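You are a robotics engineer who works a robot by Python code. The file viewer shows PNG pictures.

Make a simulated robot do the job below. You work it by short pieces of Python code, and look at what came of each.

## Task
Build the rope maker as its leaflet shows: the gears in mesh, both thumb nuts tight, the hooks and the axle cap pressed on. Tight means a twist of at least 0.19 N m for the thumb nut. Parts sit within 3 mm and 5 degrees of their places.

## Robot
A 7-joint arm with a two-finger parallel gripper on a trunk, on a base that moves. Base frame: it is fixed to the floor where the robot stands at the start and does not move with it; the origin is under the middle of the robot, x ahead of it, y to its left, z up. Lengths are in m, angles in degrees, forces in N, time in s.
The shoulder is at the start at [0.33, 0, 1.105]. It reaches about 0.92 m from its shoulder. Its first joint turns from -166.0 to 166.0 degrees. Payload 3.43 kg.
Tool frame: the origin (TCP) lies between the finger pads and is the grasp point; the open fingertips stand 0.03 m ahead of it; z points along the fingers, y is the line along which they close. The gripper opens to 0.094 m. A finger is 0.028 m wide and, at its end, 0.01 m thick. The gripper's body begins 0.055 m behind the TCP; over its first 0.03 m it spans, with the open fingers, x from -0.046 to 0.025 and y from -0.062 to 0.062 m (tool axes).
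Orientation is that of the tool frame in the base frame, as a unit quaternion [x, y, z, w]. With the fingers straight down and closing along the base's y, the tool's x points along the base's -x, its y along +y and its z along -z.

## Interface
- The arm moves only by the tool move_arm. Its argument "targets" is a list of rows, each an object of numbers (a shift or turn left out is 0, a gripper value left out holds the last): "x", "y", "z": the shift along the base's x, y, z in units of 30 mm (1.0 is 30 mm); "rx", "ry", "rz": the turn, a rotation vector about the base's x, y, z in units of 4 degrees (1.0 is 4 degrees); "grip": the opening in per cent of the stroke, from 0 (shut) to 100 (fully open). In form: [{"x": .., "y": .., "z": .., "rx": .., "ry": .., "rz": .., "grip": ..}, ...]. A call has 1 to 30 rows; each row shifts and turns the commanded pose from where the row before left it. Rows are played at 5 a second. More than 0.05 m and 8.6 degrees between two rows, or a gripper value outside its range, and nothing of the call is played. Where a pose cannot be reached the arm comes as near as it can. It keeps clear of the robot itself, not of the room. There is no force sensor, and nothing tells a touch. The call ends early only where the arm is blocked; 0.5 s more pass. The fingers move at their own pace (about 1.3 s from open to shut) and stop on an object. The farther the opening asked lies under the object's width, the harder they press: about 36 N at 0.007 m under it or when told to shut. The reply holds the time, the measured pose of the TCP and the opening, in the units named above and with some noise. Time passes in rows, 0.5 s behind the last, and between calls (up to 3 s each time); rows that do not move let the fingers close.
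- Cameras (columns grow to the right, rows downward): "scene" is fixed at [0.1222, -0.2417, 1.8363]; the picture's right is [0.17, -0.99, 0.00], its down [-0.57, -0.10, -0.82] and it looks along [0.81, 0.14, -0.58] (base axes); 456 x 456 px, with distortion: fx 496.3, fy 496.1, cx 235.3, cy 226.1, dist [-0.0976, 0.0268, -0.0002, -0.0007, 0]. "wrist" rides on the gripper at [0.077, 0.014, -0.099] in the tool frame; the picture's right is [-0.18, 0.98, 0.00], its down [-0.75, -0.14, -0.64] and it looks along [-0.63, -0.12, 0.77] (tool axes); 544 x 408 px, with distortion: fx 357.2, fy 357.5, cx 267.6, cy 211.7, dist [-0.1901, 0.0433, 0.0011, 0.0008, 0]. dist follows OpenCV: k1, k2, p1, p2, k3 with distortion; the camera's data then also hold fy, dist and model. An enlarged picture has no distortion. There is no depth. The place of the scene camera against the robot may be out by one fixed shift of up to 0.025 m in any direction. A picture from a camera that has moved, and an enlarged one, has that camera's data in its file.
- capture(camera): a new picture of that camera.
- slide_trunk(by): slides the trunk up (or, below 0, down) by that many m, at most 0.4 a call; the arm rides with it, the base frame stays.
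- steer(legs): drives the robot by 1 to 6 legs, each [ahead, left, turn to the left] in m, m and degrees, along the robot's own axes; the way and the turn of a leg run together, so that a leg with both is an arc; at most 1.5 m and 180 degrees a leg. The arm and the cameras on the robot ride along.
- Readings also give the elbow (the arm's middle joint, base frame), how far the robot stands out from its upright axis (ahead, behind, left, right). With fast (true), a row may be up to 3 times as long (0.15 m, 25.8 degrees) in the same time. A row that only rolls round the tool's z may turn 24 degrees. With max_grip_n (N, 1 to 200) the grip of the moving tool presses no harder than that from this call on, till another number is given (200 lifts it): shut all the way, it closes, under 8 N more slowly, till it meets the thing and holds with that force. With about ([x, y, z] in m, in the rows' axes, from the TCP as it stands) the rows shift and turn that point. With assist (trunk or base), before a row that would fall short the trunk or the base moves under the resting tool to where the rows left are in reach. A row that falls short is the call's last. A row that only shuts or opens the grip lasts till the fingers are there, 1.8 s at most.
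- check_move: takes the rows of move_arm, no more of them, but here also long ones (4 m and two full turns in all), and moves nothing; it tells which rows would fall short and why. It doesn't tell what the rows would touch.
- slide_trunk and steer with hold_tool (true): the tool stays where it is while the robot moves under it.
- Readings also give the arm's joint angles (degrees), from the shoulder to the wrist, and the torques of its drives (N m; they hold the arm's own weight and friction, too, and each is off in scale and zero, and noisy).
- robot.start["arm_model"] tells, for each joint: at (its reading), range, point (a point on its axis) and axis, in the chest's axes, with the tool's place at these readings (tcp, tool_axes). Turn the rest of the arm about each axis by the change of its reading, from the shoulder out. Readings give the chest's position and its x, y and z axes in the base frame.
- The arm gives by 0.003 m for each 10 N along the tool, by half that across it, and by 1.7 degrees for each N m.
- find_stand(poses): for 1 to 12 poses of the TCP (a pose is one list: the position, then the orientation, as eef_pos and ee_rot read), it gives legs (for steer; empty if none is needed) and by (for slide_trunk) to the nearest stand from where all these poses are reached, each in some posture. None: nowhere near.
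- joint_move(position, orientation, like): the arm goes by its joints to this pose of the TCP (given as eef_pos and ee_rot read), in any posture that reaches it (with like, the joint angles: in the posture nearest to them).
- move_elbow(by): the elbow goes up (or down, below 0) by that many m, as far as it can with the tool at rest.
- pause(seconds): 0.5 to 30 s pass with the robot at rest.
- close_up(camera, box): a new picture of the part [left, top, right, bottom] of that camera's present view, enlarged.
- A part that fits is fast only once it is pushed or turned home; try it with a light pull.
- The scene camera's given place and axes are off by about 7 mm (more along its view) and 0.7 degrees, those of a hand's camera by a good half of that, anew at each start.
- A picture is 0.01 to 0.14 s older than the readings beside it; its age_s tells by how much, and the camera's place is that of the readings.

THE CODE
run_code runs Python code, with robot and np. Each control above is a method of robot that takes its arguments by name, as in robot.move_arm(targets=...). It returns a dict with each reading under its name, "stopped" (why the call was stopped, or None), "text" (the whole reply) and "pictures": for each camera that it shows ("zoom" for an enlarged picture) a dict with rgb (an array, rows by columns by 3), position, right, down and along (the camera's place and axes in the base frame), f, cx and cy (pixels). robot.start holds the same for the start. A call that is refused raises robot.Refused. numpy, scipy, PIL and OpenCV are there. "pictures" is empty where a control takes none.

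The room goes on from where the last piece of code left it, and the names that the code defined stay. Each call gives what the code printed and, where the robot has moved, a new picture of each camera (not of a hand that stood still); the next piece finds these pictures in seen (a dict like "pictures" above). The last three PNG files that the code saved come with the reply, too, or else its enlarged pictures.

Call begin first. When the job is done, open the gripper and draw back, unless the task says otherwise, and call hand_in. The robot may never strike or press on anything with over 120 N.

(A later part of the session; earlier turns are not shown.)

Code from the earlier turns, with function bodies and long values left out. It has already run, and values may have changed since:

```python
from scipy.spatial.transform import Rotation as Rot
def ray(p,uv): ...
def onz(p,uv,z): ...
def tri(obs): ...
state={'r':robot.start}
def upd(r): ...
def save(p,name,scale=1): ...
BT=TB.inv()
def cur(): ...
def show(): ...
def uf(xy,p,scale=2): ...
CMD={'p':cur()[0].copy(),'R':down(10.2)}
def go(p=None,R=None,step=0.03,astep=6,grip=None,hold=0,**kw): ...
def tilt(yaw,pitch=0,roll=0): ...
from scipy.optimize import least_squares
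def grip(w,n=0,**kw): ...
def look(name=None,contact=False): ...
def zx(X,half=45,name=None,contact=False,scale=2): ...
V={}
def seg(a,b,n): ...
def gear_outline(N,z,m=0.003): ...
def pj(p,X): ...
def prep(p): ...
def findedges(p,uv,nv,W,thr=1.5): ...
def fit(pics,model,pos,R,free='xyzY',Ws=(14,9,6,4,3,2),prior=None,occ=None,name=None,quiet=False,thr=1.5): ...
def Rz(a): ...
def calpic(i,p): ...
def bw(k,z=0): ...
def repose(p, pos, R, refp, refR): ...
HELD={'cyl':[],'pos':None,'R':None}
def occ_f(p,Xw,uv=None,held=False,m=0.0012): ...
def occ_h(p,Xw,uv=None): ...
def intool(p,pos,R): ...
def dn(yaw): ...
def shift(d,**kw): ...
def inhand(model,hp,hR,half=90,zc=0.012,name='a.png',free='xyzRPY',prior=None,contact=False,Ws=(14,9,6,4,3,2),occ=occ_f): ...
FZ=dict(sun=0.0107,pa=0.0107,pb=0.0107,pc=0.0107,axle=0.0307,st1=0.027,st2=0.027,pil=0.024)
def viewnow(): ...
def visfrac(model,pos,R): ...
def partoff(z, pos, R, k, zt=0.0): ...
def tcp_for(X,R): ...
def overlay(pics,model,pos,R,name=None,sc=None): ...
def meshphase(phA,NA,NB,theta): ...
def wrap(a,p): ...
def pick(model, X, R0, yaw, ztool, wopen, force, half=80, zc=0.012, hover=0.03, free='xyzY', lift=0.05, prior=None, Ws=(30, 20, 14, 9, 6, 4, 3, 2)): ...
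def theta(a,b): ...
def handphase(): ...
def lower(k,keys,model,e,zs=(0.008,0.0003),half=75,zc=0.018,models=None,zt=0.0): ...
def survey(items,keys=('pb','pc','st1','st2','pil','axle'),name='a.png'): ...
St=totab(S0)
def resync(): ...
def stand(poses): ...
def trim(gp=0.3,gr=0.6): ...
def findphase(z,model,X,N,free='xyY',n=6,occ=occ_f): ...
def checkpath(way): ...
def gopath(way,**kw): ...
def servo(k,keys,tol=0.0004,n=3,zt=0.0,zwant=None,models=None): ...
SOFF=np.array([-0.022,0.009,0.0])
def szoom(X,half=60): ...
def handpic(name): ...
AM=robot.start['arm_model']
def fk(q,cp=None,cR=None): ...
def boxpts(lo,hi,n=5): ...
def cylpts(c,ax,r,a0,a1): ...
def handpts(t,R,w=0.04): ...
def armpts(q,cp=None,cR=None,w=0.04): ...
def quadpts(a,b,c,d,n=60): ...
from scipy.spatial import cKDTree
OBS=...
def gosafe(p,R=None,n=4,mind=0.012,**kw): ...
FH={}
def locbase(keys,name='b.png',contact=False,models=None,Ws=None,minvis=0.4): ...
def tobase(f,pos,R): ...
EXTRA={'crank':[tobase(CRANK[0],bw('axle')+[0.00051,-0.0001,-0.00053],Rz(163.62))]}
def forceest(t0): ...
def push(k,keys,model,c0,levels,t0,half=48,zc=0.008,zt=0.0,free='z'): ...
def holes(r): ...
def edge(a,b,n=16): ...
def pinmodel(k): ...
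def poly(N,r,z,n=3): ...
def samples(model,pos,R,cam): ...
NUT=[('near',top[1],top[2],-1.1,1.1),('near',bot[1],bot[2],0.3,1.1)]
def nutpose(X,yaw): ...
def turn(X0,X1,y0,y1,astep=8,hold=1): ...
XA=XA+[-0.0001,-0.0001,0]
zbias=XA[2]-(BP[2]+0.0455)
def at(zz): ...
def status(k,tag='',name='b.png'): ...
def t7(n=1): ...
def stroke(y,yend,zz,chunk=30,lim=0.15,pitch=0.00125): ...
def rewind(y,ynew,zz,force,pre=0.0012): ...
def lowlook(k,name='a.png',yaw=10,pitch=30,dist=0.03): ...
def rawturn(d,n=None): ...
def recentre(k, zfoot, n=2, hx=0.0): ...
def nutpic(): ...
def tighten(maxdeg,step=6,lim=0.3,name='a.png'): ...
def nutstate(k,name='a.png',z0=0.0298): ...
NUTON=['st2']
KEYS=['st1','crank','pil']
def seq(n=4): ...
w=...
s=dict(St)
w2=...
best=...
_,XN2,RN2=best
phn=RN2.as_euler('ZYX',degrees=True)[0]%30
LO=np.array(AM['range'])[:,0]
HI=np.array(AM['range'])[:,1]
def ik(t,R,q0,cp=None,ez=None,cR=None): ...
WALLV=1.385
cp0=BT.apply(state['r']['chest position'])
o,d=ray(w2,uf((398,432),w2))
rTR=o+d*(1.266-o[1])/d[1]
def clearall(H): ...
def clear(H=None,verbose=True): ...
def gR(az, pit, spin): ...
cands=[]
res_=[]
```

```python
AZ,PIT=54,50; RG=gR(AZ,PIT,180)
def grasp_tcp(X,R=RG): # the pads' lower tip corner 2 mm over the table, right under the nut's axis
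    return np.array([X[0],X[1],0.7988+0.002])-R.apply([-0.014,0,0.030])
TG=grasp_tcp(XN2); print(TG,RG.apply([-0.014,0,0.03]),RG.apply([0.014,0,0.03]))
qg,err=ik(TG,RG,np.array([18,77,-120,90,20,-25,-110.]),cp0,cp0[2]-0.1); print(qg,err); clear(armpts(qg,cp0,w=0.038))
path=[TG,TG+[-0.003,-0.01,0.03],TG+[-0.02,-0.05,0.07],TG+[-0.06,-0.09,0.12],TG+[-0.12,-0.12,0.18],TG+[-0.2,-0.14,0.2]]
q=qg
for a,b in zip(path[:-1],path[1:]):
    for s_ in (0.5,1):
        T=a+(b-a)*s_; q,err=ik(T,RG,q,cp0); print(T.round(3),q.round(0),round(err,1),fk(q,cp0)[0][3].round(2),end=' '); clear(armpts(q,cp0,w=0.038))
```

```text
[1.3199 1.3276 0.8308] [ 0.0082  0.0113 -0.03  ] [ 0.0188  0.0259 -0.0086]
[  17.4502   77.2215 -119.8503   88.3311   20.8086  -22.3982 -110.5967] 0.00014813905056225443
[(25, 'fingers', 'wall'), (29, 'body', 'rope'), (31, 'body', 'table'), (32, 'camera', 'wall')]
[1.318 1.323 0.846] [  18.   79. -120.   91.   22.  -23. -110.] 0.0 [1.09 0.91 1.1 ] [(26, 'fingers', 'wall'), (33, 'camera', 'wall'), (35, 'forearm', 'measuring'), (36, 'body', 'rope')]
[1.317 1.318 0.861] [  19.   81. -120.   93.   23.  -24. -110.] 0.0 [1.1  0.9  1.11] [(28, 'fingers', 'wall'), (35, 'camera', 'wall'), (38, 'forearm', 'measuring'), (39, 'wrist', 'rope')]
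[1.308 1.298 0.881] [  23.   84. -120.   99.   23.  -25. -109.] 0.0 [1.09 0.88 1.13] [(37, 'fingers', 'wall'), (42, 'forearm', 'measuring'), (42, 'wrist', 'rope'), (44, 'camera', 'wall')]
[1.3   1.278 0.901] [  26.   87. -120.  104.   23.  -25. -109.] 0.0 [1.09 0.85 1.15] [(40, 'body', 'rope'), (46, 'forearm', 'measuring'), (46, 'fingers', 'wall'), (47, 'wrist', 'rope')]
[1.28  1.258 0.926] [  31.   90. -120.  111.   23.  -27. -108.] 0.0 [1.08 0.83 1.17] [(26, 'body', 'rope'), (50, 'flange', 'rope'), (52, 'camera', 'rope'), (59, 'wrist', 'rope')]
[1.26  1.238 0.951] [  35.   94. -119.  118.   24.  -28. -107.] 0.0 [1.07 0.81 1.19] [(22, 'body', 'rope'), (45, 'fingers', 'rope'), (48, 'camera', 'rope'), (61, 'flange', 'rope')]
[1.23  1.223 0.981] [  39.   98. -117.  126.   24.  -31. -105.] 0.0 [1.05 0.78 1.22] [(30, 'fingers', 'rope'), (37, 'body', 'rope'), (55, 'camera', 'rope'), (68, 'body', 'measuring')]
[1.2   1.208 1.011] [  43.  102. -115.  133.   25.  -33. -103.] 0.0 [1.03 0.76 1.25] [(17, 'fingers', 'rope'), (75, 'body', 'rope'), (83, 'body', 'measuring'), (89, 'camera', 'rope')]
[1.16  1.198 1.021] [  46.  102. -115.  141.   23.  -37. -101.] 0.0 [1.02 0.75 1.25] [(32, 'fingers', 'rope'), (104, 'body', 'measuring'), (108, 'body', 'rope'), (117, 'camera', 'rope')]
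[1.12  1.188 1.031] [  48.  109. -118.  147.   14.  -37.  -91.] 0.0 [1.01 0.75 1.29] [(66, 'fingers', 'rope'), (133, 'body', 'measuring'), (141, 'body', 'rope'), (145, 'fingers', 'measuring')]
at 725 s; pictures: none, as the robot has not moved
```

```python
A=np.array([1.23,1.19,1.14])
way=[(A,gR(62,30,-45)),(A,gR(60,35,-90)),(A,gR(57,43,-135)),(A,RG)]
down_=[np.array([1.255,1.20,1.04]),np.array([1.285,1.225,0.96]),np.array([1.30,1.275,0.90]),TG+[-0.003,-0.01,0.03],TG]
if checkpath(way+[(p_,RG) for p_ in down_]):
    for p_,R_ in way:
        ok=go(p_,R_,grip=40); show(); d=clear()
        if not ok or d<0.03: break
def simpath(pts_,R,q=None):
    q=np.array(state['r']['joint angles']) if q is None else q; p=CMD['p']; cp=BT.apply(state['r']['chest position'])
    for b in pts_:
        for s_ in (0.5,1):
            T=p+(b-p)*s_; q,err=ik(T,R,q,cp); print(T.round(3),q.round(0),round(err,1),fk(q,cp)[0][3].round(2),end=' '); clear(armpts(q,cp,w=0.038))
        p=b
simpath(down_,RG)
```

```text
13 every row is in reach
t 726.8 tcp [1.2292 1.1906 1.1408] ypr [111.42 -21.01 -21.86] open 0.038 q [35.8, 89.3, -68.7, 120.2, 89.1, -81.0, -22.0] elb [1.064 0.8   1.192] chest [0.742 0.988 1.185]
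[(73, 'fingers', 'rope'), (110, 'body', 'wall'), (114, 'camera', 'measuring'), (117, 'fingers', 'wall')]
t 728.8 tcp [1.2314 1.1892 1.1391] ypr [150.19  -0.1  -34.79] open 0.038 q [37.7, 87.1, -69.6, 123.5, 84.0, -77.2, -64.1] elb [1.057 0.788 1.186] chest [0.742 0.988 1.188]
[(77, 'fingers', 'rope'), (85, 'camera', 'wall'), (122, 'camera', 'measuring'), (127, 'body', 'measuring')]
t 730.8 tcp [1.2311 1.1891 1.1386] ypr [-176.36   28.96  -32.79] open 0.038 q [41.4, 85.0, -73.0, 128.6, 75.0, -69.5, -103.9] elb [1.046 0.768 1.171] chest [0.743 0.987 1.192]
[(72, 'fingers', 'rope'), (83, 'camera', 'wall'), (120, 'body', 'measuring'), (128, 'fingers', 'wall')]
t 732.8 tcp [1.2313 1.189  1.1389] ypr [-125.72   49.81    0.64] open 0.038 q [44.9, 85.7, -78.1, 132.3, 65.3, -60.8, -141.4] elb [1.031 0.753 1.175] chest [0.743 0.987 1.192]
[(67, 'fingers', 'rope'), (116, 'fingers', 'wall'), (116, 'body', 'measuring'), (123, 'camera', 'wall')]
[1.242 1.195 1.09 ] [  45.   80.  -84.  131.   58.  -58. -143.] 0.0 [1.03 0.76 1.13] [(42, 'fingers', 'rope'), (78, 'body', 'measuring'), (101, 'fingers', 'measuring'), (101, 'body', 'rope')]
[1.255 1.2   1.04 ] [  44.   75.  -90.  127.   52.  -56. -145.] 0.0 [1.03 0.77 1.1 ] [(43, 'fingers', 'rope'), (55, 'body', 'measuring'), (63, 'body', 'rope'), (80, 'flange', 'measuring')]
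[1.27  1.212 1.   ] [  42.   71.  -93.  123.   48.  -53. -147.] 0.0 [1.03 0.78 1.07] [(39, 'body', 'rope'), (47, 'body', 'measuring'), (55, 'fingers', 'rope'), (60, 'wrist', 'measuring')]
[1.285 1.225 0.96 ] [  40.   68.  -95.  117.   44.  -50. -149.] 0.0 [1.03 0.8  1.05] [(36, 'wrist', 'measuring'), (43, 'body', 'rope'), (55, 'flange', 'measuring'), (60, 'body', 'measuring')]
[1.292 1.25  0.93 ] [  36.   65.  -96.  112.   41.  -49. -148.] 0.0 [1.04 0.82 1.03] [(34, 'wrist', 'measuring'), (38, 'body', 'rope'), (54, 'fingers', 'wall'), (60, 'camera', 'wall')]
[1.3   1.275 0.9  ] [  31.   62.  -97.  106.   38.  -46. -148.] 0.0 [1.04 0.85 1.01] [(41, 'body', 'rope'), (44, 'wrist', 'measuring'), (46, 'fingers', 'wall'), (50, 'wrist', 'rope')]
[1.308 1.296 0.88 ] [  27.   61.  -97.  101.   36.  -44. -148.] 0.0 [1.05 0.87 1.01] [(37, 'fingers', 'wall'), (38, 'fork', 'rope'), (42, 'wrist', 'rope'), (44, 'camera', 'wall')]
[1.317 1.318 0.861] [  23.   59.  -96.   95.   35.  -42. -148.] 0.0 [1.05 0.9  1.  ] [(13, 'fork', 'rope'), (26, 'wrist', 'rope'), (28, 'fingers', 'wall'), (35, 'camera', 'wall')]
[1.318 1.323 0.846] [  22.   58.  -96.   93.   34.  -40. -149.] 0.0 [1.05 0.91 0.99] [(11, 'fork', 'rope'), (26, 'fingers', 'wall'), (28, 'wrist', 'rope'), (33, 'camera', 'wall')]
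[1.32  1.328 0.831] [  21.   57.  -96.   90.   33.  -39. -149.] 0.0 [1.04 0.91 0.99] [(8, 'fork', 'rope'), (25, 'fingers', 'wall'), (28, 'wrist', 'rope'), (29, 'body', 'rope')]
at 733 s; pictures: scene, wrist
```

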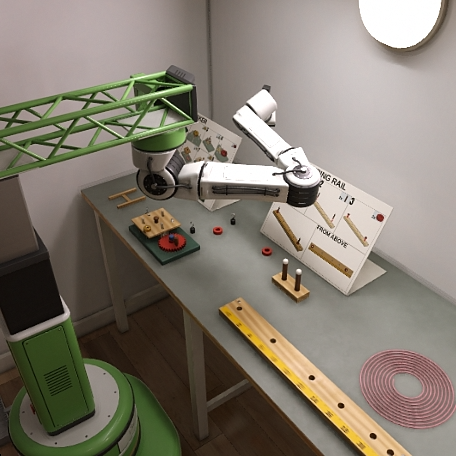

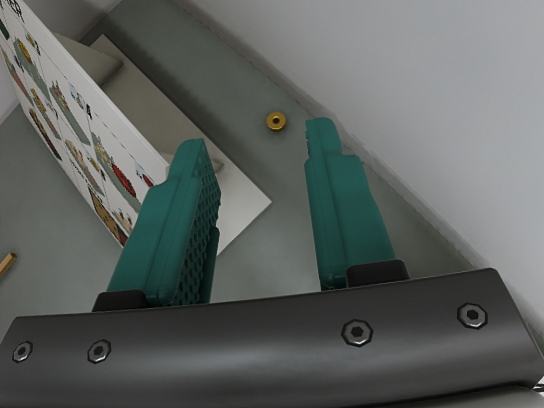

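```python
r=upd(robot.move_elbow(by=0.11)); show(); clear(); trim(0.5,0.7)
simpath(down_,RG)
for p_ in down_[:2]:
    if not gosafe(p_,RG,n=3,mind=0.022,step=0.015): break
    show()
```

```text
t 734.1 tcp [1.2318 1.1891 1.1392] ypr [-125.8    49.81    0.48] open 0.038 q [48.3, 103.9, -89.7, 132.2, 65.0, -40.9, -131.6] elb [1.011 0.741 1.278] chest [0.743 0.987 1.192]
[(68, 'fingers', 'rope'), (115, 'fingers', 'wall'), (116, 'body', 'measuring'), (122, 'camera', 'wall')]
[1.243 1.195 1.09 ] [  46.   97.  -96.  130.   56.  -41. -131.] 0.0 [1.03 0.75 1.23] [(42, 'fingers', 'rope'), (78, 'body', 'measuring'), (101, 'fingers', 'measuring'), (101, 'body', 'rope')]
[1.255 1.2   1.04 ] [  44.   90. -100.  127.   49.  -41. -132.] 0.0 [1.03 0.76 1.19] [(43, 'fingers', 'rope'), (55, 'body', 'measuring'), (63, 'body', 'rope'), (80, 'flange', 'measuring')]
[1.27  1.212 1.   ] [  42.   86. -104.  122.   44.  -40. -133.] 0.0 [1.04 0.77 1.15] [(39, 'body', 'rope'), (47, 'body', 'measuring'), (55, 'fingers', 'rope'), (60, 'wrist', 'measuring')]
[1.285 1.225 0.96 ] [  39.   81. -106.  116.   41.  -38. -134.] 0.0 [1.05 0.79 1.12] [(42, 'wrist', 'measuring'), (43, 'body', 'rope'), (55, 'flange', 'measuring'), (60, 'body', 'measuring')]
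[1.292 1.25  0.93 ] [  35.   77. -107.  111.   37.  -38. -134.] 0.0 [1.06 0.81 1.1 ] [(38, 'body', 'rope'), (41, 'wrist', 'measuring'), (54, 'fingers', 'wall'), (60, 'camera', 'wall')]
[1.3   1.275 0.9  ] [  31.   73. -107.  106.   35.  -37. -134.] 0.0 [1.06 0.84 1.07] [(41, 'body', 'rope'), (46, 'fingers', 'wall'), (50, 'wrist', 'rope'), (52, 'wrist', 'measuring')]
[1.308 1.296 0.88 ] [  27.   71. -107.  100.   33.  -36. -134.] 0.0 [1.07 0.86 1.06] [(37, 'fingers', 'wall'), (44, 'camera', 'wall'), (44, 'wrist', 'rope'), (49, 'body', 'wall')]
[1.317 1.318 0.861] [  23.   69. -106.   95.   33.  -34. -134.] 0.0 [1.07 0.89 1.05] [(28, 'fingers', 'wall'), (31, 'fork', 'rope'), (32, 'wrist', 'rope'), (35, 'camera', 'wall')]
[1.318 1.323 0.846] [  22.   67. -107.   92.   32.  -33. -135.] 0.0 [1.07 0.9  1.04] [(26, 'fingers', 'wall'), (27, 'fork', 'rope'), (33, 'wrist', 'rope'), (33, 'camera', 'wall')]
[1.32  1.328 0.831] [  20.   66. -107.   90.   31.  -32. -135.] 0.0 [1.07 0.91 1.03] [(24, 'fork', 'rope'), (25, 'fingers', 'wall'), (29, 'body', 'rope'), (31, 'body', 'table')]
[(48, 'fingers', 'rope'), (90, 'body', 'measuring'), (108, 'fingers', 'wall'), (112, 'fingers', 'measuring')]
[(37, 'fingers', 'rope'), (70, 'body', 'measuring'), (88, 'body', 'rope'), (94, 'fingers', 'measuring')]
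[(43, 'fingers', 'rope'), (56, 'body', 'measuring'), (63, 'body', 'rope'), (81, 'flange', 'measuring')]
t 737.1 tcp [1.2553 1.2001 1.0406] ypr [-125.8    49.81    0.48] open 0.038 q [44.2, 91.2, -100.7, 127.1, 48.8, -40.9, -131.5] elb [1.034 0.756 1.189] chest [0.743 0.987 1.192]
[(44, 'body', 'rope'), (48, 'body', 'measuring'), (50, 'fingers', 'rope'), (69, 'wrist', 'measuring')]
[(37, 'body', 'rope'), (48, 'body', 'measuring'), (55, 'wrist', 'measuring'), (60, 'fingers', 'rope')]
[(43, 'body', 'rope'), (44, 'wrist', 'measuring'), (55, 'flange', 'measuring'), (59, 'body', 'measuring')]
t 739.7 tcp [1.2854 1.2246 0.9607] ypr [-125.82   49.66    0.46] open 0.038 q [38.6, 81.8, -106.6, 116.6, 40.3, -38.1, -133.2] elb [1.049 0.79  1.127] chest [0.743 0.987 1.192]
at 740 s; pictures: scene, wrist
```

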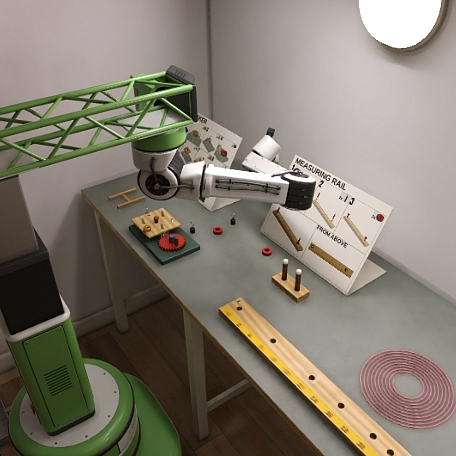

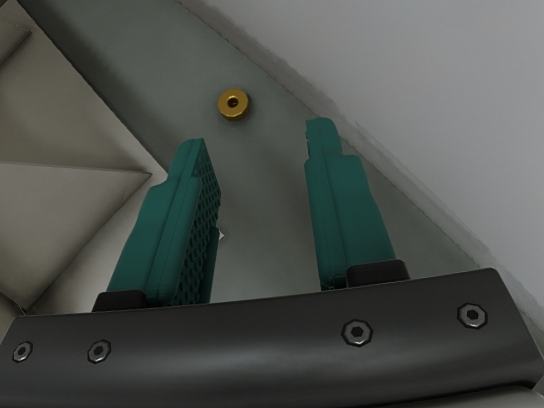

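```python
r=upd(robot.move_elbow(by=0.03)); clear()
ok=all(gosafe(p_,RG,n=3,mind=0.02,step=0.012) for p_ in down_[2:4])
shift([0,0,0],hold=1); trim(0.4,0.6); show()
z=zx(XN2+[0,0,0.012],55); XN2b,RN2=fit(z,NUT,XN2,RN2,free='xyY',occ=occ_f,Ws=(20,14,8,5,3,2),name='a.png'); 
fit(z,NUT,XN2b,RN2,free='xyzY',occ=occ_f,Ws=(5,3,2))
save(szoom(cur()[0]+[-0.05,-0.08,0.12],55),'b.png',1.6)
```

```text
[(41, 'body', 'rope'), (49, 'wrist', 'measuring'), (57, 'flange', 'measuring'), (60, 'body', 'measuring')]
[(37, 'body', 'rope'), (46, 'wrist', 'measuring'), (56, 'fingers', 'wall'), (62, 'flange', 'rope')]
[(34, 'body', 'rope'), (51, 'fingers', 'wall'), (51, 'wrist', 'measuring'), (57, 'flange', 'rope')]
[(42, 'body', 'rope'), (44, 'fingers', 'wall'), (48, 'wrist', 'rope'), (51, 'camera', 'wall')]
[(39, 'fingers', 'wall'), (44, 'wrist', 'rope'), (46, 'camera', 'wall'), (51, 'body', 'wall')]
[(32, 'fingers', 'wall'), (40, 'camera', 'wall'), (40, 'wrist', 'rope'), (44, 'body', 'wall')]
[(27, 'fingers', 'wall'), (34, 'camera', 'wall'), (35, 'wrist', 'rope'), (39, 'body', 'wall')]
t 746.5 tcp [1.3173 1.3171 0.861 ] ypr [-125.8    49.81    0.48] open 0.038 q [21.8, 73.7, -110.9, 95.0, 30.6, -31.3, -126.8] elb [1.082 0.889 1.071] chest [0.743 0.989 1.187]
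fit [1329.28 1340.65  798.8 ] ypr [-5.08  0.    0.  ] inl 51/67 rms 0.70
fit [1329.23 1340.39  799.73] ypr [-5.09  0.    0.  ] inl 67/67 rms 0.47
at 747 s; pictures: scene, wrist, a.png, b.png
```

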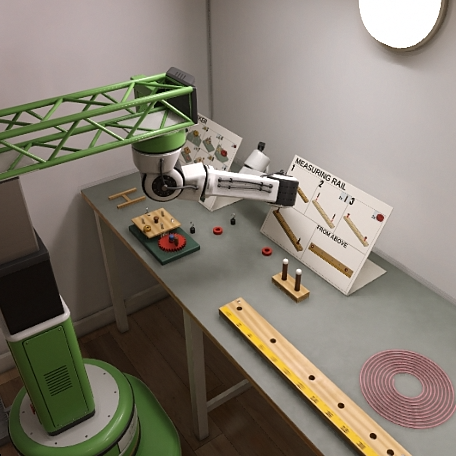

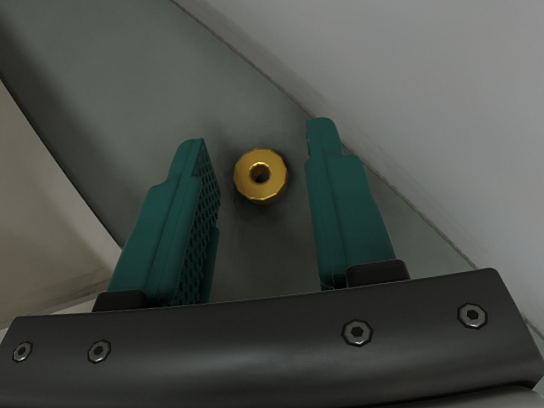

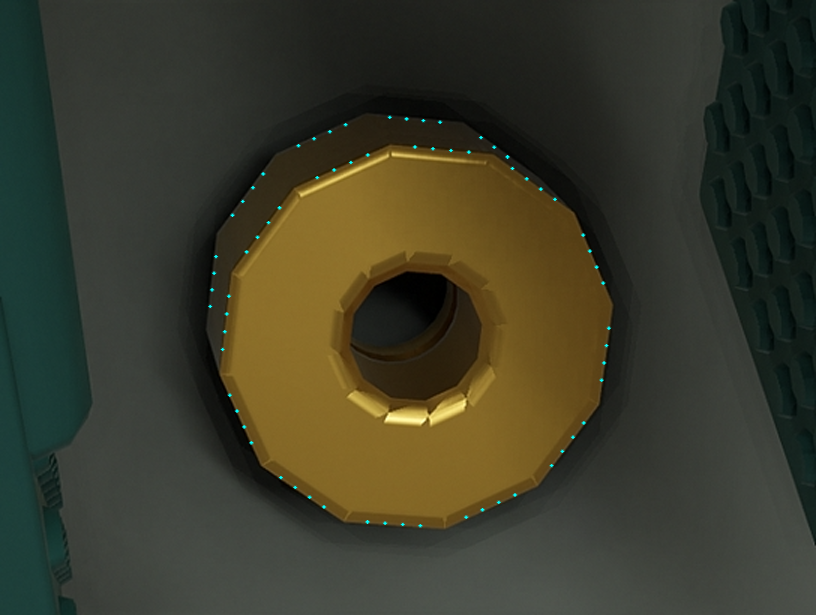

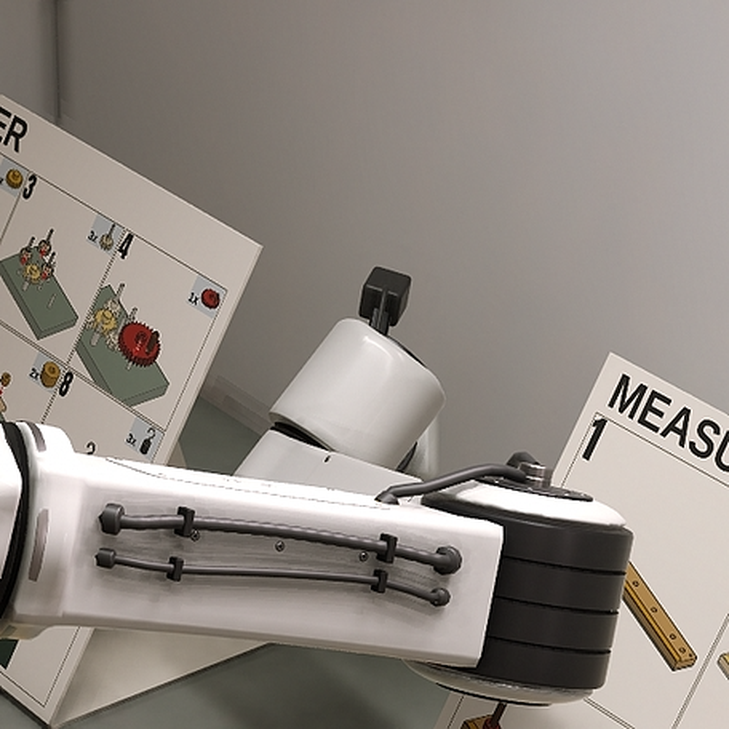

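```python
off=CMD['p']-z['tp']
TG=grasp_tcp([1.3292,1.3405])+[0,0,0.001]+off
gosafe(TG+[0,0,0.012],RG,n=2,mind=0.015,step=0.006); gosafe(TG,RG,n=2,mind=0.015,step=0.003,hold=1); show()
z=zx(XN2+[0,0,0.012],60); XN2c,RN2=fit(z,NUT,XN2b,RN2,free='xyzY',occ=occ_f,Ws=(20,14,8,5,3,2),name='a.png'); hp,hR=intool(z,XN2c,RN2); print(hp*1000,'corner height',(z['tp']+z['tR'].apply([-0.014,0,0.03])-XN2c)*1000)
if abs(hp[1])<0.003:
    grip(0,3,max_grip_n=30); print(state['r']['opening'])
    gosafe(CMD['p']+[-0.002,-0.005,0.025],RG,n=2,mind=0.015,step=0.006,hold=1)
    hp,hR=inhand(NUT,hp*[1,0,1],hR,half=60,zc=0.01,free='xyzY',name='b.png')
```

```text
[(25, 'fingers', 'wall'), (32, 'wrist', 'rope'), (32, 'camera', 'wall'), (35, 'fork', 'rope')]
[(24, 'fingers', 'wall'), (31, 'fork', 'rope'), (31, 'camera', 'wall'), (32, 'body', 'rope')]
[(24, 'fingers', 'wall'), (29, 'body', 'rope'), (32, 'fork', 'rope'), (32, 'camera', 'wall')]
[(23, 'fingers', 'wall'), (29, 'body', 'rope'), (31, 'camera', 'wall'), (33, 'body', 'table')]
t 750.2 tcp [1.3207 1.3289 0.8313] ypr [-125.93   50.07    0.44] open 0.038 q [19.5, 70.0, -110.9, 89.7, 27.8, -29.0, -127.0] elb [1.078 0.908 1.045] chest [0.743 0.989 1.187]
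fit [1328.77 1340.21  799.79] ypr [-4.91  0.    0.  ] inl 66/67 rms 0.55
[-15.786   -0.4878  31.0499] corner height [ 0.5837 -0.0126  2.0467]
0.0244
[(29, 'fingers', 'wall'), (31, 'camera', 'wall'), (34, 'body', 'rope'), (34, 'fork', 'rope')]
[(30, 'fingers', 'wall'), (32, 'camera', 'wall'), (32, 'wrist', 'rope'), (36, 'fork', 'rope')]
fit [1326.69 1334.19  824.44] ypr [-5.08  0.02 -0.  ] inl 37/67 rms 0.58
in hand [-16.38   0.23  31.13] [110.97  23.62 -45.71] open 0.0244
at 754 s; pictures: scene, wrist, a.png, b.png
```

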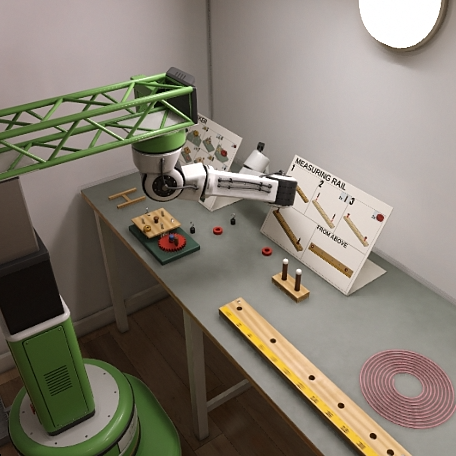

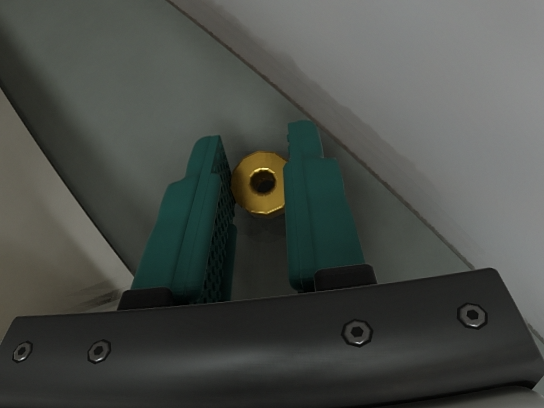

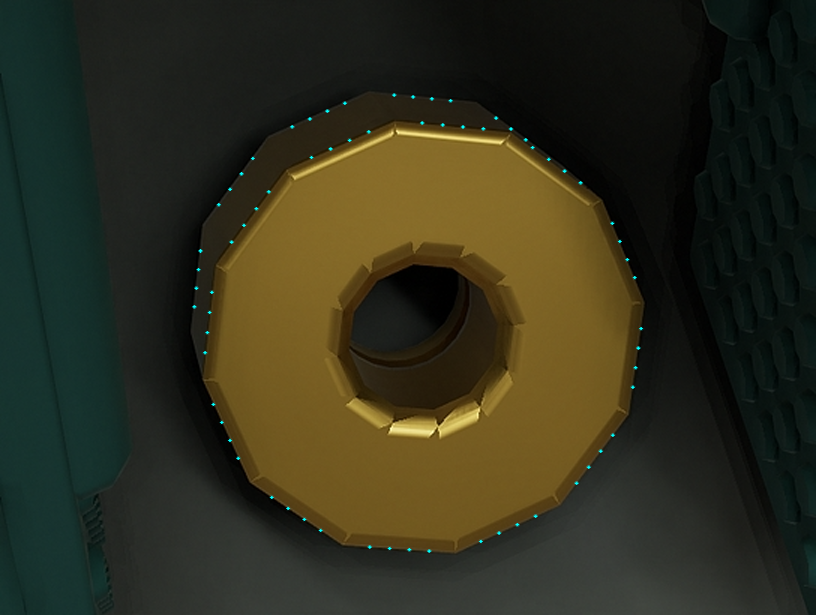

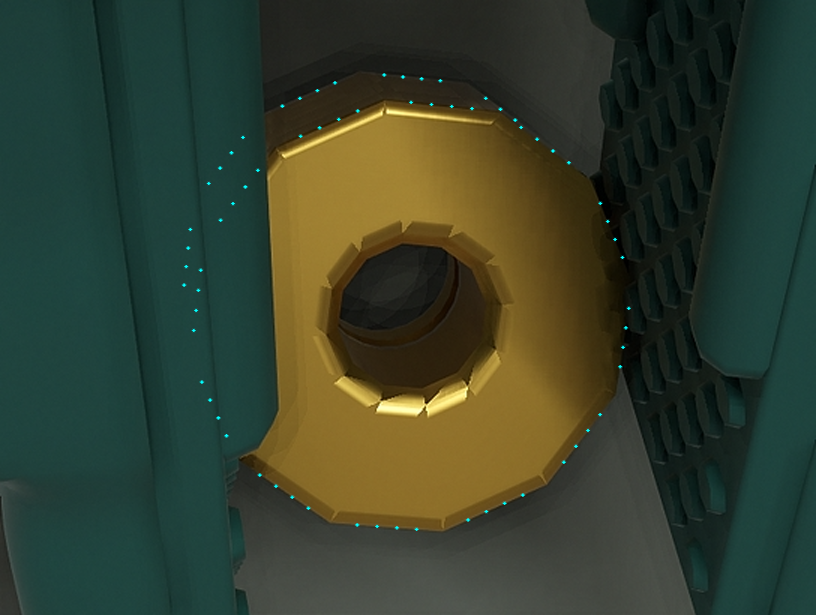

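```python
ok=True
for p_ in [down_[3],down_[2],down_[1],down_[0],A]:
    ok=gosafe(p_,RG,n=3,mind=0.02,step=0.012)
    if not ok: break
show()
```

```text
[(31, 'fingers', 'wall'), (33, 'wrist', 'rope'), (33, 'camera', 'wall'), (38, 'fork', 'rope')]
[(31, 'fingers', 'wall'), (33, 'camera', 'wall'), (34, 'wrist', 'rope'), (38, 'body', 'wall')]
[(33, 'fingers', 'wall'), (35, 'camera', 'wall'), (35, 'wrist', 'rope'), (39, 'fork', 'rope')]
[(39, 'fingers', 'wall'), (41, 'camera', 'wall'), (41, 'wrist', 'rope'), (46, 'body', 'wall')]
[(44, 'fingers', 'wall'), (45, 'wrist', 'rope'), (46, 'camera', 'wall'), (51, 'body', 'wall')]
[(41, 'body', 'rope'), (49, 'wrist', 'rope'), (50, 'fingers', 'wall'), (52, 'camera', 'wall')]
[(35, 'body', 'rope'), (50, 'wrist', 'measuring'), (56, 'fingers', 'wall'), (58, 'flange', 'rope')]
[(39, 'body', 'rope'), (45, 'wrist', 'measuring'), (61, 'fingers', 'wall'), (63, 'camera', 'wall')]
[(43, 'body', 'rope'), (47, 'wrist', 'measuring'), (55, 'flange', 'measuring'), (59, 'body', 'measuring')]
[(37, 'body', 'rope'), (48, 'body', 'measuring'), (55, 'wrist', 'measuring'), (63, 'flange', 'measuring')]
[(45, 'body', 'rope'), (47, 'body', 'measuring'), (57, 'fingers', 'rope'), (68, 'wrist', 'measuring')]
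[(49, 'fingers', 'rope'), (55, 'body', 'measuring'), (64, 'body', 'rope'), (81, 'flange', 'measuring')]
[(42, 'fingers', 'rope'), (70, 'body', 'measuring'), (89, 'body', 'rope'), (100, 'fingers', 'measuring')]
[(54, 'fingers', 'rope'), (89, 'body', 'measuring'), (115, 'fingers', 'wall'), (116, 'body', 'rope')]
[(71, 'fingers', 'rope'), (116, 'body', 'measuring'), (124, 'fingers', 'wall'), (126, 'camera', 'wall')]
t 767.5 tcp [1.2299 1.1909 1.1409] ypr [-125.93   50.07    0.44] open 0.0244 q [48.9, 109.1, -92.4, 132.4, 63.9, -35.4, -128.1] elb [1.001 0.75  1.309] chest [0.741 0.987 1.187]
at 767 s; pictures: scene, wrist
```

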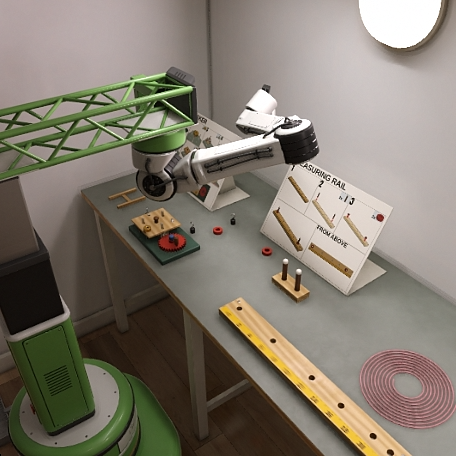

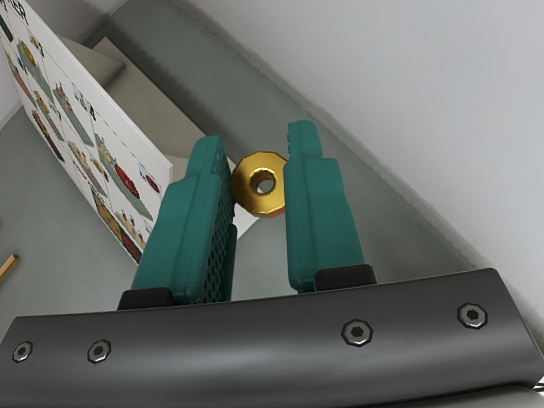

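```python
upd(robot.steer(legs=[[0,-0.12,0],[-0.33,0,0]])); resync(); show(); clear()
print(state['r']['text'][:600])
```

```text
t 770.7 tcp [0.8949 1.0684 1.1413] ypr [-125.93   50.07    0.44] open 0.0244 q [48.9, 109.0, -92.5, 132.3, 63.9, -35.3, -128.1] elb [0.667 0.629 1.309] chest [0.407 0.867 1.186]
[(309, 'upper', 'table'), (330, 'fingers', 'rope'), (338, 'fingers', 'measuring'), (339, 'body', 'table')]
time: 770.7
eef_pos: [1.3883, 0.1227, 1.1413]
ee_rot: [0.903, 0.07, 0.422, -0.03]
opening: 0.0244
joint angles: [48.9, 109.0, -92.5, 132.3, 63.9, -35.3, -128.1]
joint torques: [0.4, 13.83, 8.02, -2.36, -1.32, 0.53, 0.04]
elbow: [0.9164, -0.0271, 1.309]
trunk travel left (down, up): [-0.383, 0.227]
robot x, y, heading: [0.6712, 0.5588, -44.8]
stands out: [0.856, 0.45, 0.345, 0.331]
chest position: [0.9003, 0.3252, 1.1859]
chest axes: [[0.7092, -0.705, 0.0], [0.705, 0.7092, 0.0], [0.0, 0.0, 1.0]]
at 771 s; pictures: scene, wrist
```

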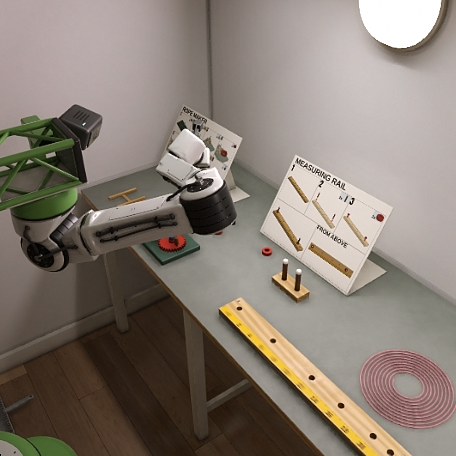

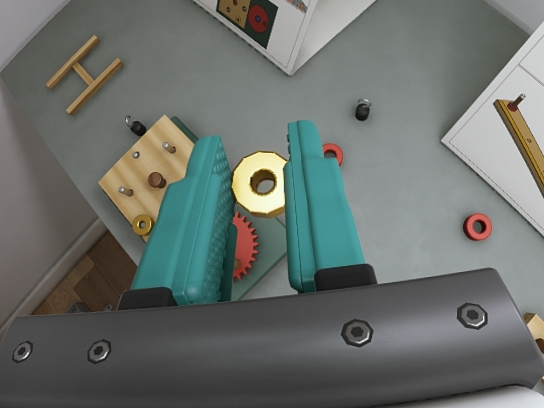

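```python
XN=np.array([0.96,1.02,0.7988])
T=grasp_tcp(XN,RG); print(T, T+RG.apply(hp))
simpath([T+[0,0,0.2],T+[0,0,0.05],T],RG)
print(HELD)
```

```text
[0.9518 1.0087 0.8308] [0.9598 1.0193 0.7983]
[0.923 1.039 1.086] [  50.  104.  -99.  128.   61.  -31. -134.] 0.0 [0.67 0.61 1.27] [(282, 'fingers', 'measuring'), (286, 'body', 'table'), (308, 'fingers', 'rope'), (314, 'upper', 'table')]
[0.952 1.009 1.031] [  51.   99. -106.  123.   58.  -27. -141.] 0.0 [0.67 0.61 1.23] [(231, 'fingers', 'measuring'), (231, 'body', 'table'), (268, 'flange', 'table'), (272, 'body', 'measuring')]
[0.952 1.009 0.956] [  50.   88. -110.  120.   48.  -28. -142.] 0.0 [0.67 0.6  1.16] [(156, 'body', 'table'), (193, 'flange', 'table'), (193, 'fingers', 'measuring'), (208, 'fork', 'table')]
[0.952 1.009 0.881] [  50.   78. -115.  114.   40.  -27. -145.] 0.0 [0.66 0.61 1.09] [(81, 'body', 'table'), (118, 'flange', 'table'), (135, 'fork', 'table'), (136, 'wrist', 'table')]
[0.952 1.009 0.856] [  50.   75. -116.  112.   38.  -26. -146.] 0.0 [0.66 0.62 1.07] [(56, 'body', 'table'), (93, 'flange', 'table'), (111, 'fork', 'table'), (111, 'wrist', 'table')]
[0.952 1.009 0.831] [  50.   72. -117.  109.   37.  -25. -147.] 0.0 [0.66 0.62 1.06] [(31, 'body', 'table'), (68, 'flange', 'table'), (86, 'wrist', 'table'), (87, 'fork', 'table')]
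{'cyl': [(0.013, 0.004, 0.0155)], 'pos': None, 'R': Rotation.from_matrix(array([[-0.9663, -0.2572, -0.0038],
                            [-0.2572,  0.9664, -0.0005],
                            [ 0.0038,  0.0005, -1.    ]])), 'box': []}
at 771 s; pictures: none, as the robot has not moved
```

```python
gosafe(T+[0,0,0.2],RG,n=1); gosafe(T+[0,0,0.05],RG,n=2); go(T+[0,0,0.015],RG,step=0.01,hold=2); show()
hp_,hR_=inhand(NUT,hp,hR,half=60,zc=0.01,free='xyY',name='a.png')
pt,Rt=cur(); print(pt+Rt.apply(hp_), (Rt*hR_).as_euler('ZYX',degrees=True))
```

```text
[(228, 'body', 'table'), (234, 'fingers', 'measuring'), (264, 'flange', 'table'), (272, 'body', 'measuring')]
[(154, 'body', 'table'), (191, 'flange', 'table'), (197, 'fingers', 'measuring'), (204, 'fork', 'table')]
[(80, 'body', 'table'), (117, 'flange', 'table'), (132, 'fork', 'table'), (135, 'wrist', 'table')]
t 776.1 tcp [0.9523 1.008  0.8462] ypr [-126.01   50.17    0.54] open 0.0244 q [50.0, 73.5, -117.3, 110.1, 35.6, -25.1, -144.5] elb [0.656 0.62  1.067] chest [0.407 0.866 1.188]
fit [ 960.54 1018.88  813.67] ypr [-5.33  0.06 -0.03] inl 38/67 rms 0.42
in hand [-16.38   0.23  31.13] [110.89  23.54 -45.74] open 0.0244
[0.9606 1.0185 0.8137] [-5.3468 -0.0245 -0.0728]
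at 776 s; pictures: scene, wrist, a.png
```

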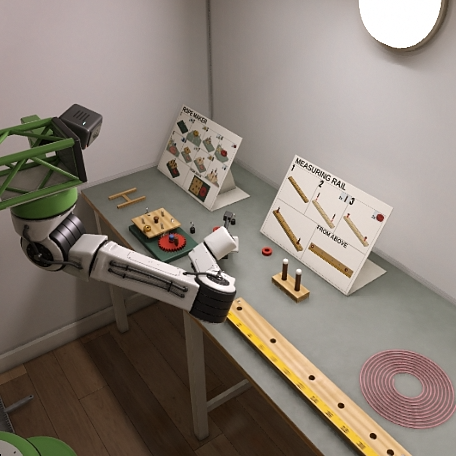

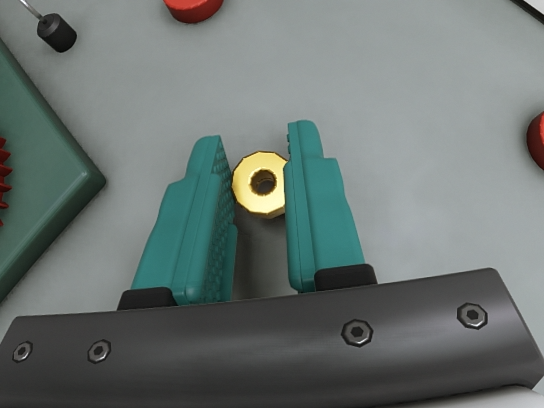

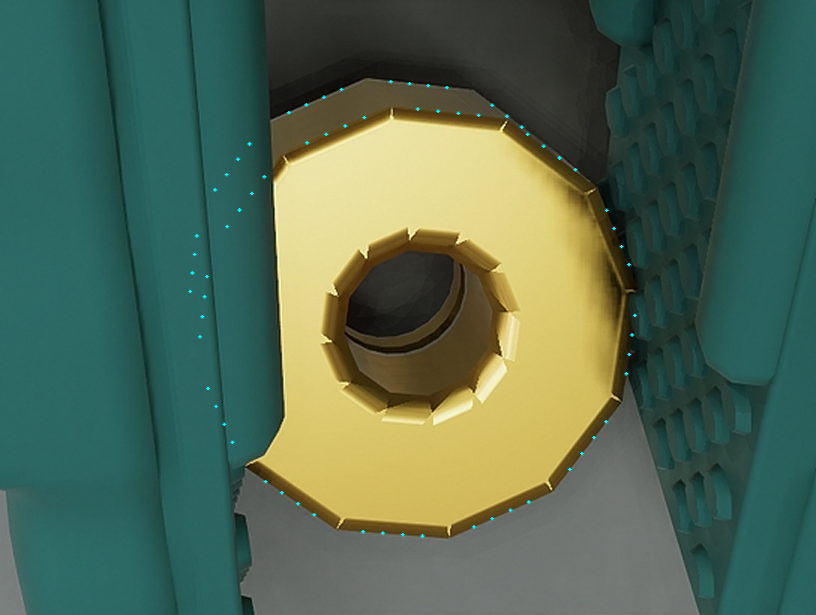

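```python
shift([0,0,-0.010],step=0.005,hold=2); pt,Rt=cur(); f=pt+Rt.apply(hp_); print(f)
shift([0,0,0.7985-f[2]],step=0.0025,hold=2); pt,Rt=cur(); print(pt+Rt.apply(hp_))
grip(0.04,4)
z=zx(pt+Rt.apply(hp_)+[0,0,0.01],60); XN,RN=fit(z,NUT,[f[0],f[1],0.7988],Rt*hR_,free='xyY',occ=occ_f,name='a.png')
go(CMD['p']+[0,0,0.04]-0.02*RG.apply([0,0,1]),step=0.012,hold=1); show()
```

```text
[0.9604 1.0187 0.8024]
[0.9599 1.0183 0.7999]
fit [ 960.21 1019.19  798.8 ] ypr [-5.48 -0.02 -0.07] inl 42/67 rms 0.47
t 781.2 tcp [0.9432 0.9958 0.8838] ypr [-126.01   50.17    0.54] open 0.0398 q [52.6, 78.7, -116.1, 116.2, 37.9, -26.4, -142.8] elb [0.655 0.601 1.099] chest [0.406 0.865 1.188]
at 781 s; pictures: scene, wrist, a.png
```

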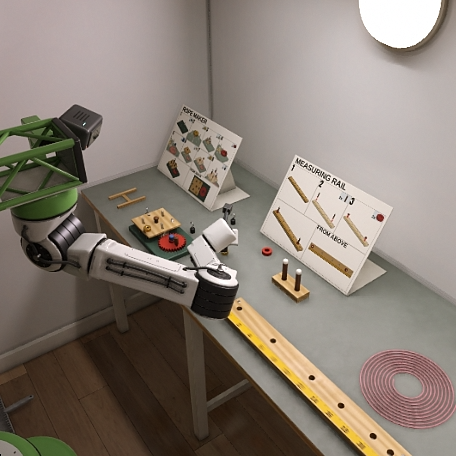

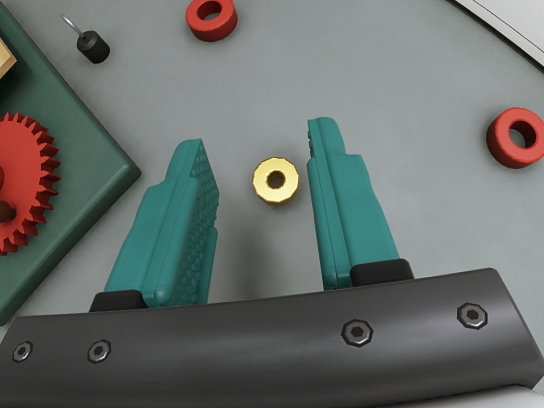

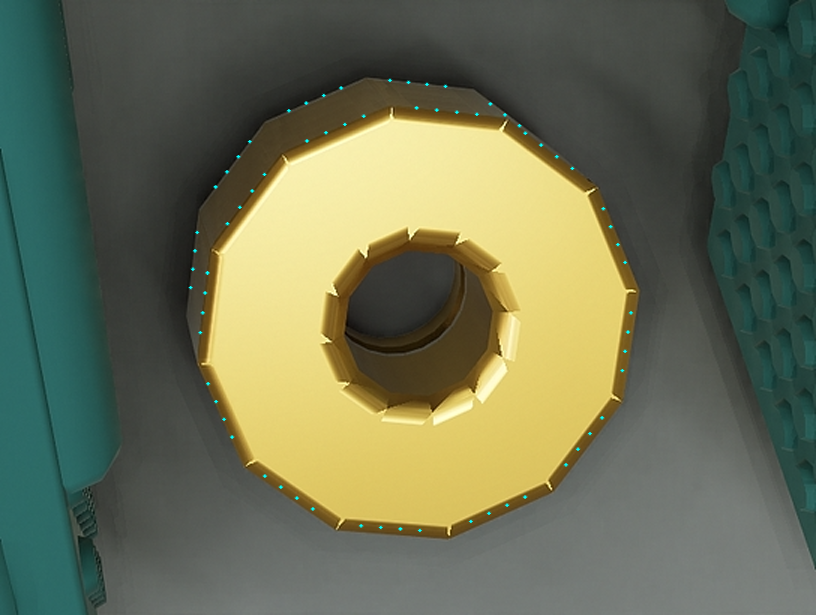

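```python
P1=np.array([0.93,1.02,1.0])
way=[(P1,RG),(P1,gR(57,43,-135)),(P1,gR(60,35,-90)),(P1,gR(62,25,-45)),(P1,dn(70))]
checkpath(way)
```

```text
9 every row is in reach
at 781 s; pictures: scene, wrist
```

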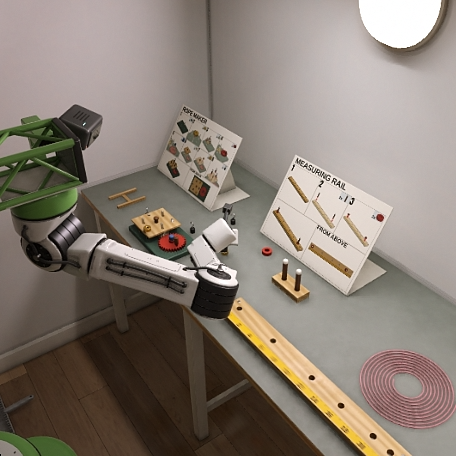

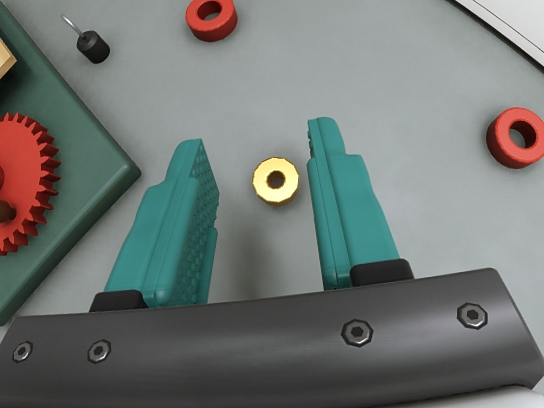

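```python
for p_,R_ in way:
    if not gosafe(p_,R_,n=2,mind=0.03): break
go([0.94,1.02,1.02],dn(9.5)); show()
upd(robot.slide_trunk(by=-0.08)); resync(); go([0.96,1.019,0.92],dn(9.5),hold=2); show(); clear()
```

```text
[(142, 'body', 'table'), (178, 'flange', 'table'), (190, 'fork', 'table'), (195, 'forearm', 'table')]
[(198, 'body', 'table'), (232, 'fingers', 'measuring'), (235, 'flange', 'table'), (245, 'fork', 'table')]
[(202, 'body', 'table'), (232, 'fingers', 'measuring'), (244, 'flange', 'table'), (264, 'wrist', 'table')]
[(199, 'body', 'table'), (234, 'fingers', 'measuring'), (250, 'flange', 'table'), (254, 'camera', 'table')]
[(202, 'body', 'table'), (240, 'fingers', 'measuring'), (247, 'camera', 'table'), (250, 'camera', 'measuring')]
[(212, 'body', 'table'), (242, 'fingers', 'measuring'), (244, 'camera', 'table'), (249, 'camera', 'measuring')]
[(215, 'body', 'table'), (231, 'camera', 'table'), (234, 'fingers', 'measuring'), (257, 'camera', 'measuring')]
[(226, 'body', 'table'), (229, 'camera', 'table'), (232, 'fingers', 'measuring'), (262, 'body', 'measuring')]
[(233, 'fingers', 'measuring'), (242, 'body', 'table'), (254, 'camera', 'table'), (261, 'body', 'measuring')]
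[(230, 'fingers', 'measuring'), (246, 'body', 'measuring'), (254, 'body', 'table'), (279, 'camera', 'table')]
t 796.1 tcp [0.9408 1.0179 1.0213] ypr [9.36 0.32 0.26] open 0.0398 q [27.3, 99.3, -92.1, 100.9, 99.0, -86.1, 63.9] elb [0.748 0.731 1.244] chest [0.407 0.866 1.182]
t 798.4 tcp [0.9605 1.0186 0.9182] ypr [ 9.47 -0.03 -0.11] open 0.0398 q [25.4, 97.9, -94.4, 96.5, 97.2, -84.9, 61.2] elb [0.753 0.743 1.148] chest [0.407 0.867 1.102]
[(175, 'body', 'table'), (180, 'fingers', 'measuring'), (195, 'body', 'measuring'), (200, 'camera', 'table')]
at 798 s; pictures: scene, wrist
```

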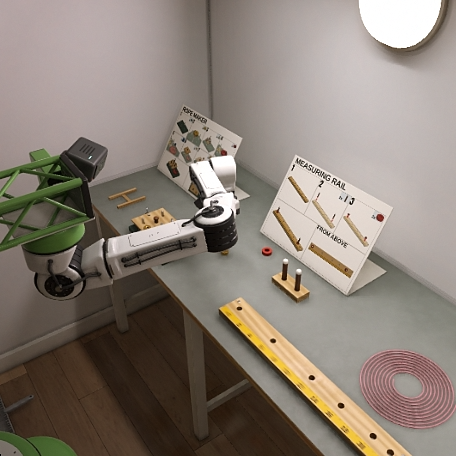

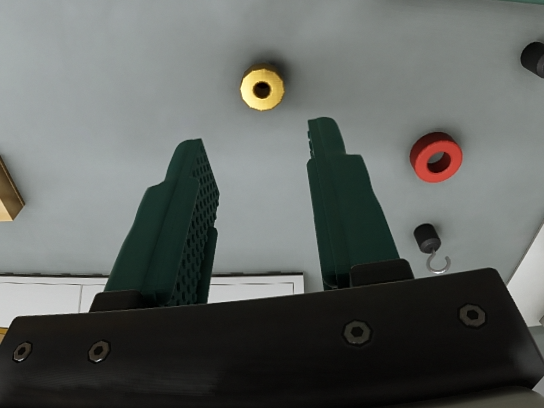

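```python
print('XA',XA,'zbias',zbias,'KEYS',KEYS,'NUTON',NUTON)
res=pick(NUT,[0.9602,1.0192,0.7988],Rz(-5.5),9.5,0.0335,0.04,25,half=55,zc=0.01,hover=0.03,free='xyzY',prior=dict(z=0.001),Ws=(24,16,10,6,4,3,2),lift=0.06)
print(res)
if res is not None:
    hp,hR=inhand(NUT,res[0],res[1],half=50,zc=0.01,free='xyzY',prior=dict(z=0.0005))
```

```text
XA [0.7801 1.2237 0.8653] zbias 0.00040657975646207767 KEYS ['st1', 'crank', 'pil'] NUTON ['st2']
fit [ 959.96 1018.51  797.11] ypr [-5.41  0.    0.  ] inl 49/67 rms 0.47
part - tcp [ -0.5513  -0.1622 -65.1773]
fit [ 958.71 1018.88  799.47] ypr [-5.69  0.    0.  ] inl 56/67 rms 0.49
part - tcp [ -1.4272   0.2447 -35.4012]
fit [ 958.74 1018.88  799.47] ypr [-5.43  0.    0.  ] inl 54/67 rms 0.45
part - tcp [  0.2136   0.0639 -33.3889]
opening 0.0246
(array([-0.0002,  0.    ,  0.0334]), Rotation.from_matrix(array([[-0.9665, -0.2566, -0.    ],
                            [-0.2566,  0.9665, -0.0028],
                            [ 0.0007, -0.0027, -1.    ]])))
fit [ 961.23 1017.02  859.61] ypr [-6.53 -0.07 -0.07] inl 38/67 rms 0.36
in hand [-0.69  0.17 33.84] [-15.93   0.05   0.15] open 0.0246
at 806 s; pictures: scene, wrist, b.png, a.png
```

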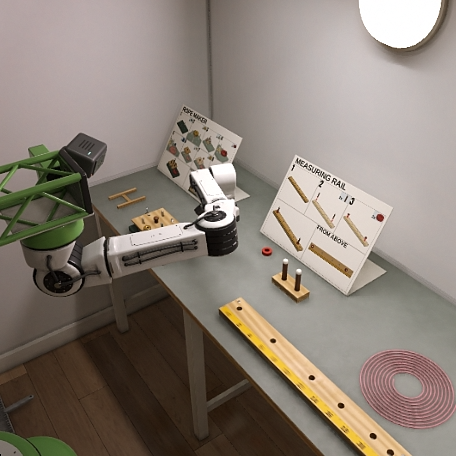

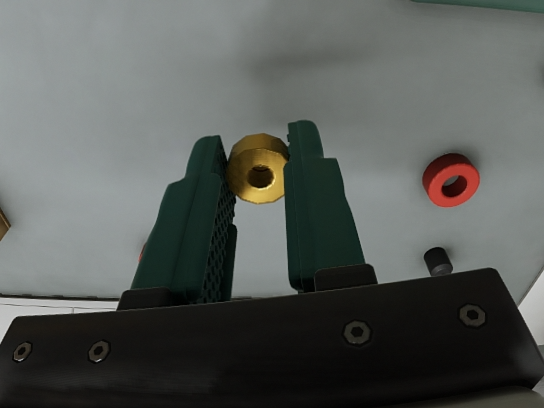

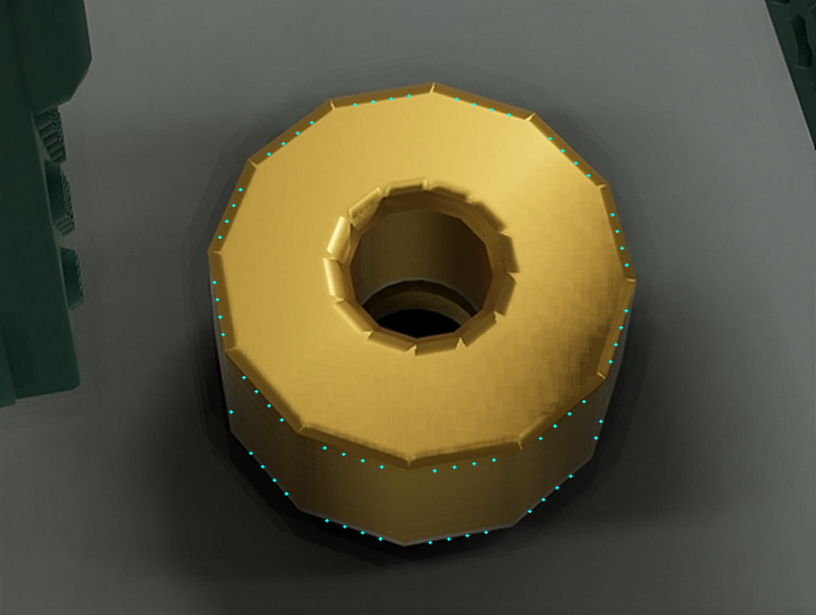

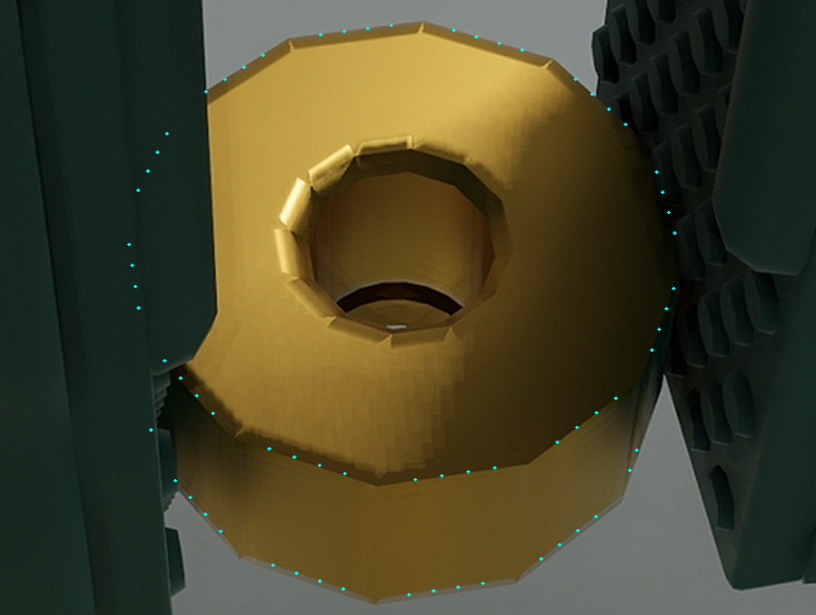

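```python
HELD['pos']=np.array([-0.0004,0.00015,0.0335]); HELD['R']=hR; HELD['cyl']=[(0.013,0.004,0.0155)]
go([0.96,1.019,0.94],dn(9.5))
go(nutpose(bw('st1',0.075),20),dn(20),hold=2); show()
L=locbase(['st1','pil','crank'],minvis=0.3); 
if L: partoff(*L,'st1')
print(FZ,FH,EXTRA.keys())
way=[(nutpose(bw('st1',0.04),y),dn(y)) for y in (20,100,180,255,180,100,20,-55)]
checkpath(way)
```

```text
t 808.8 tcp [0.8765 1.2248 0.9281] ypr [19.93 -0.14 -0.09] open 0.0246 q [1.6, 95.7, -92.2, 92.2, 95.4, -87.6, 70.6] elb [0.776 0.899 1.144] chest [0.407 0.867 1.107]
base ['st1', 'pil', 'crank'] [-0.4   0.68 -0.11] [-0.19  0.04  0.06] q 0.56
part - place [ 0.62 -0.26 74.99] ypr [ 4.17 -0.23  0.1 ]
{'sun': 0.0107, 'pa': 0.0107, 'pb': 0.0107, 'pc': 0.0107, 'axle': 0.0307, 'st1': 0.038, 'st2': 0.038, 'pil': 0.032, 'crank': 0.012} {'crank': 135} dict_keys(['crank'])
29 every row is in reach
at 809 s; pictures: scene, wrist, b.png
```

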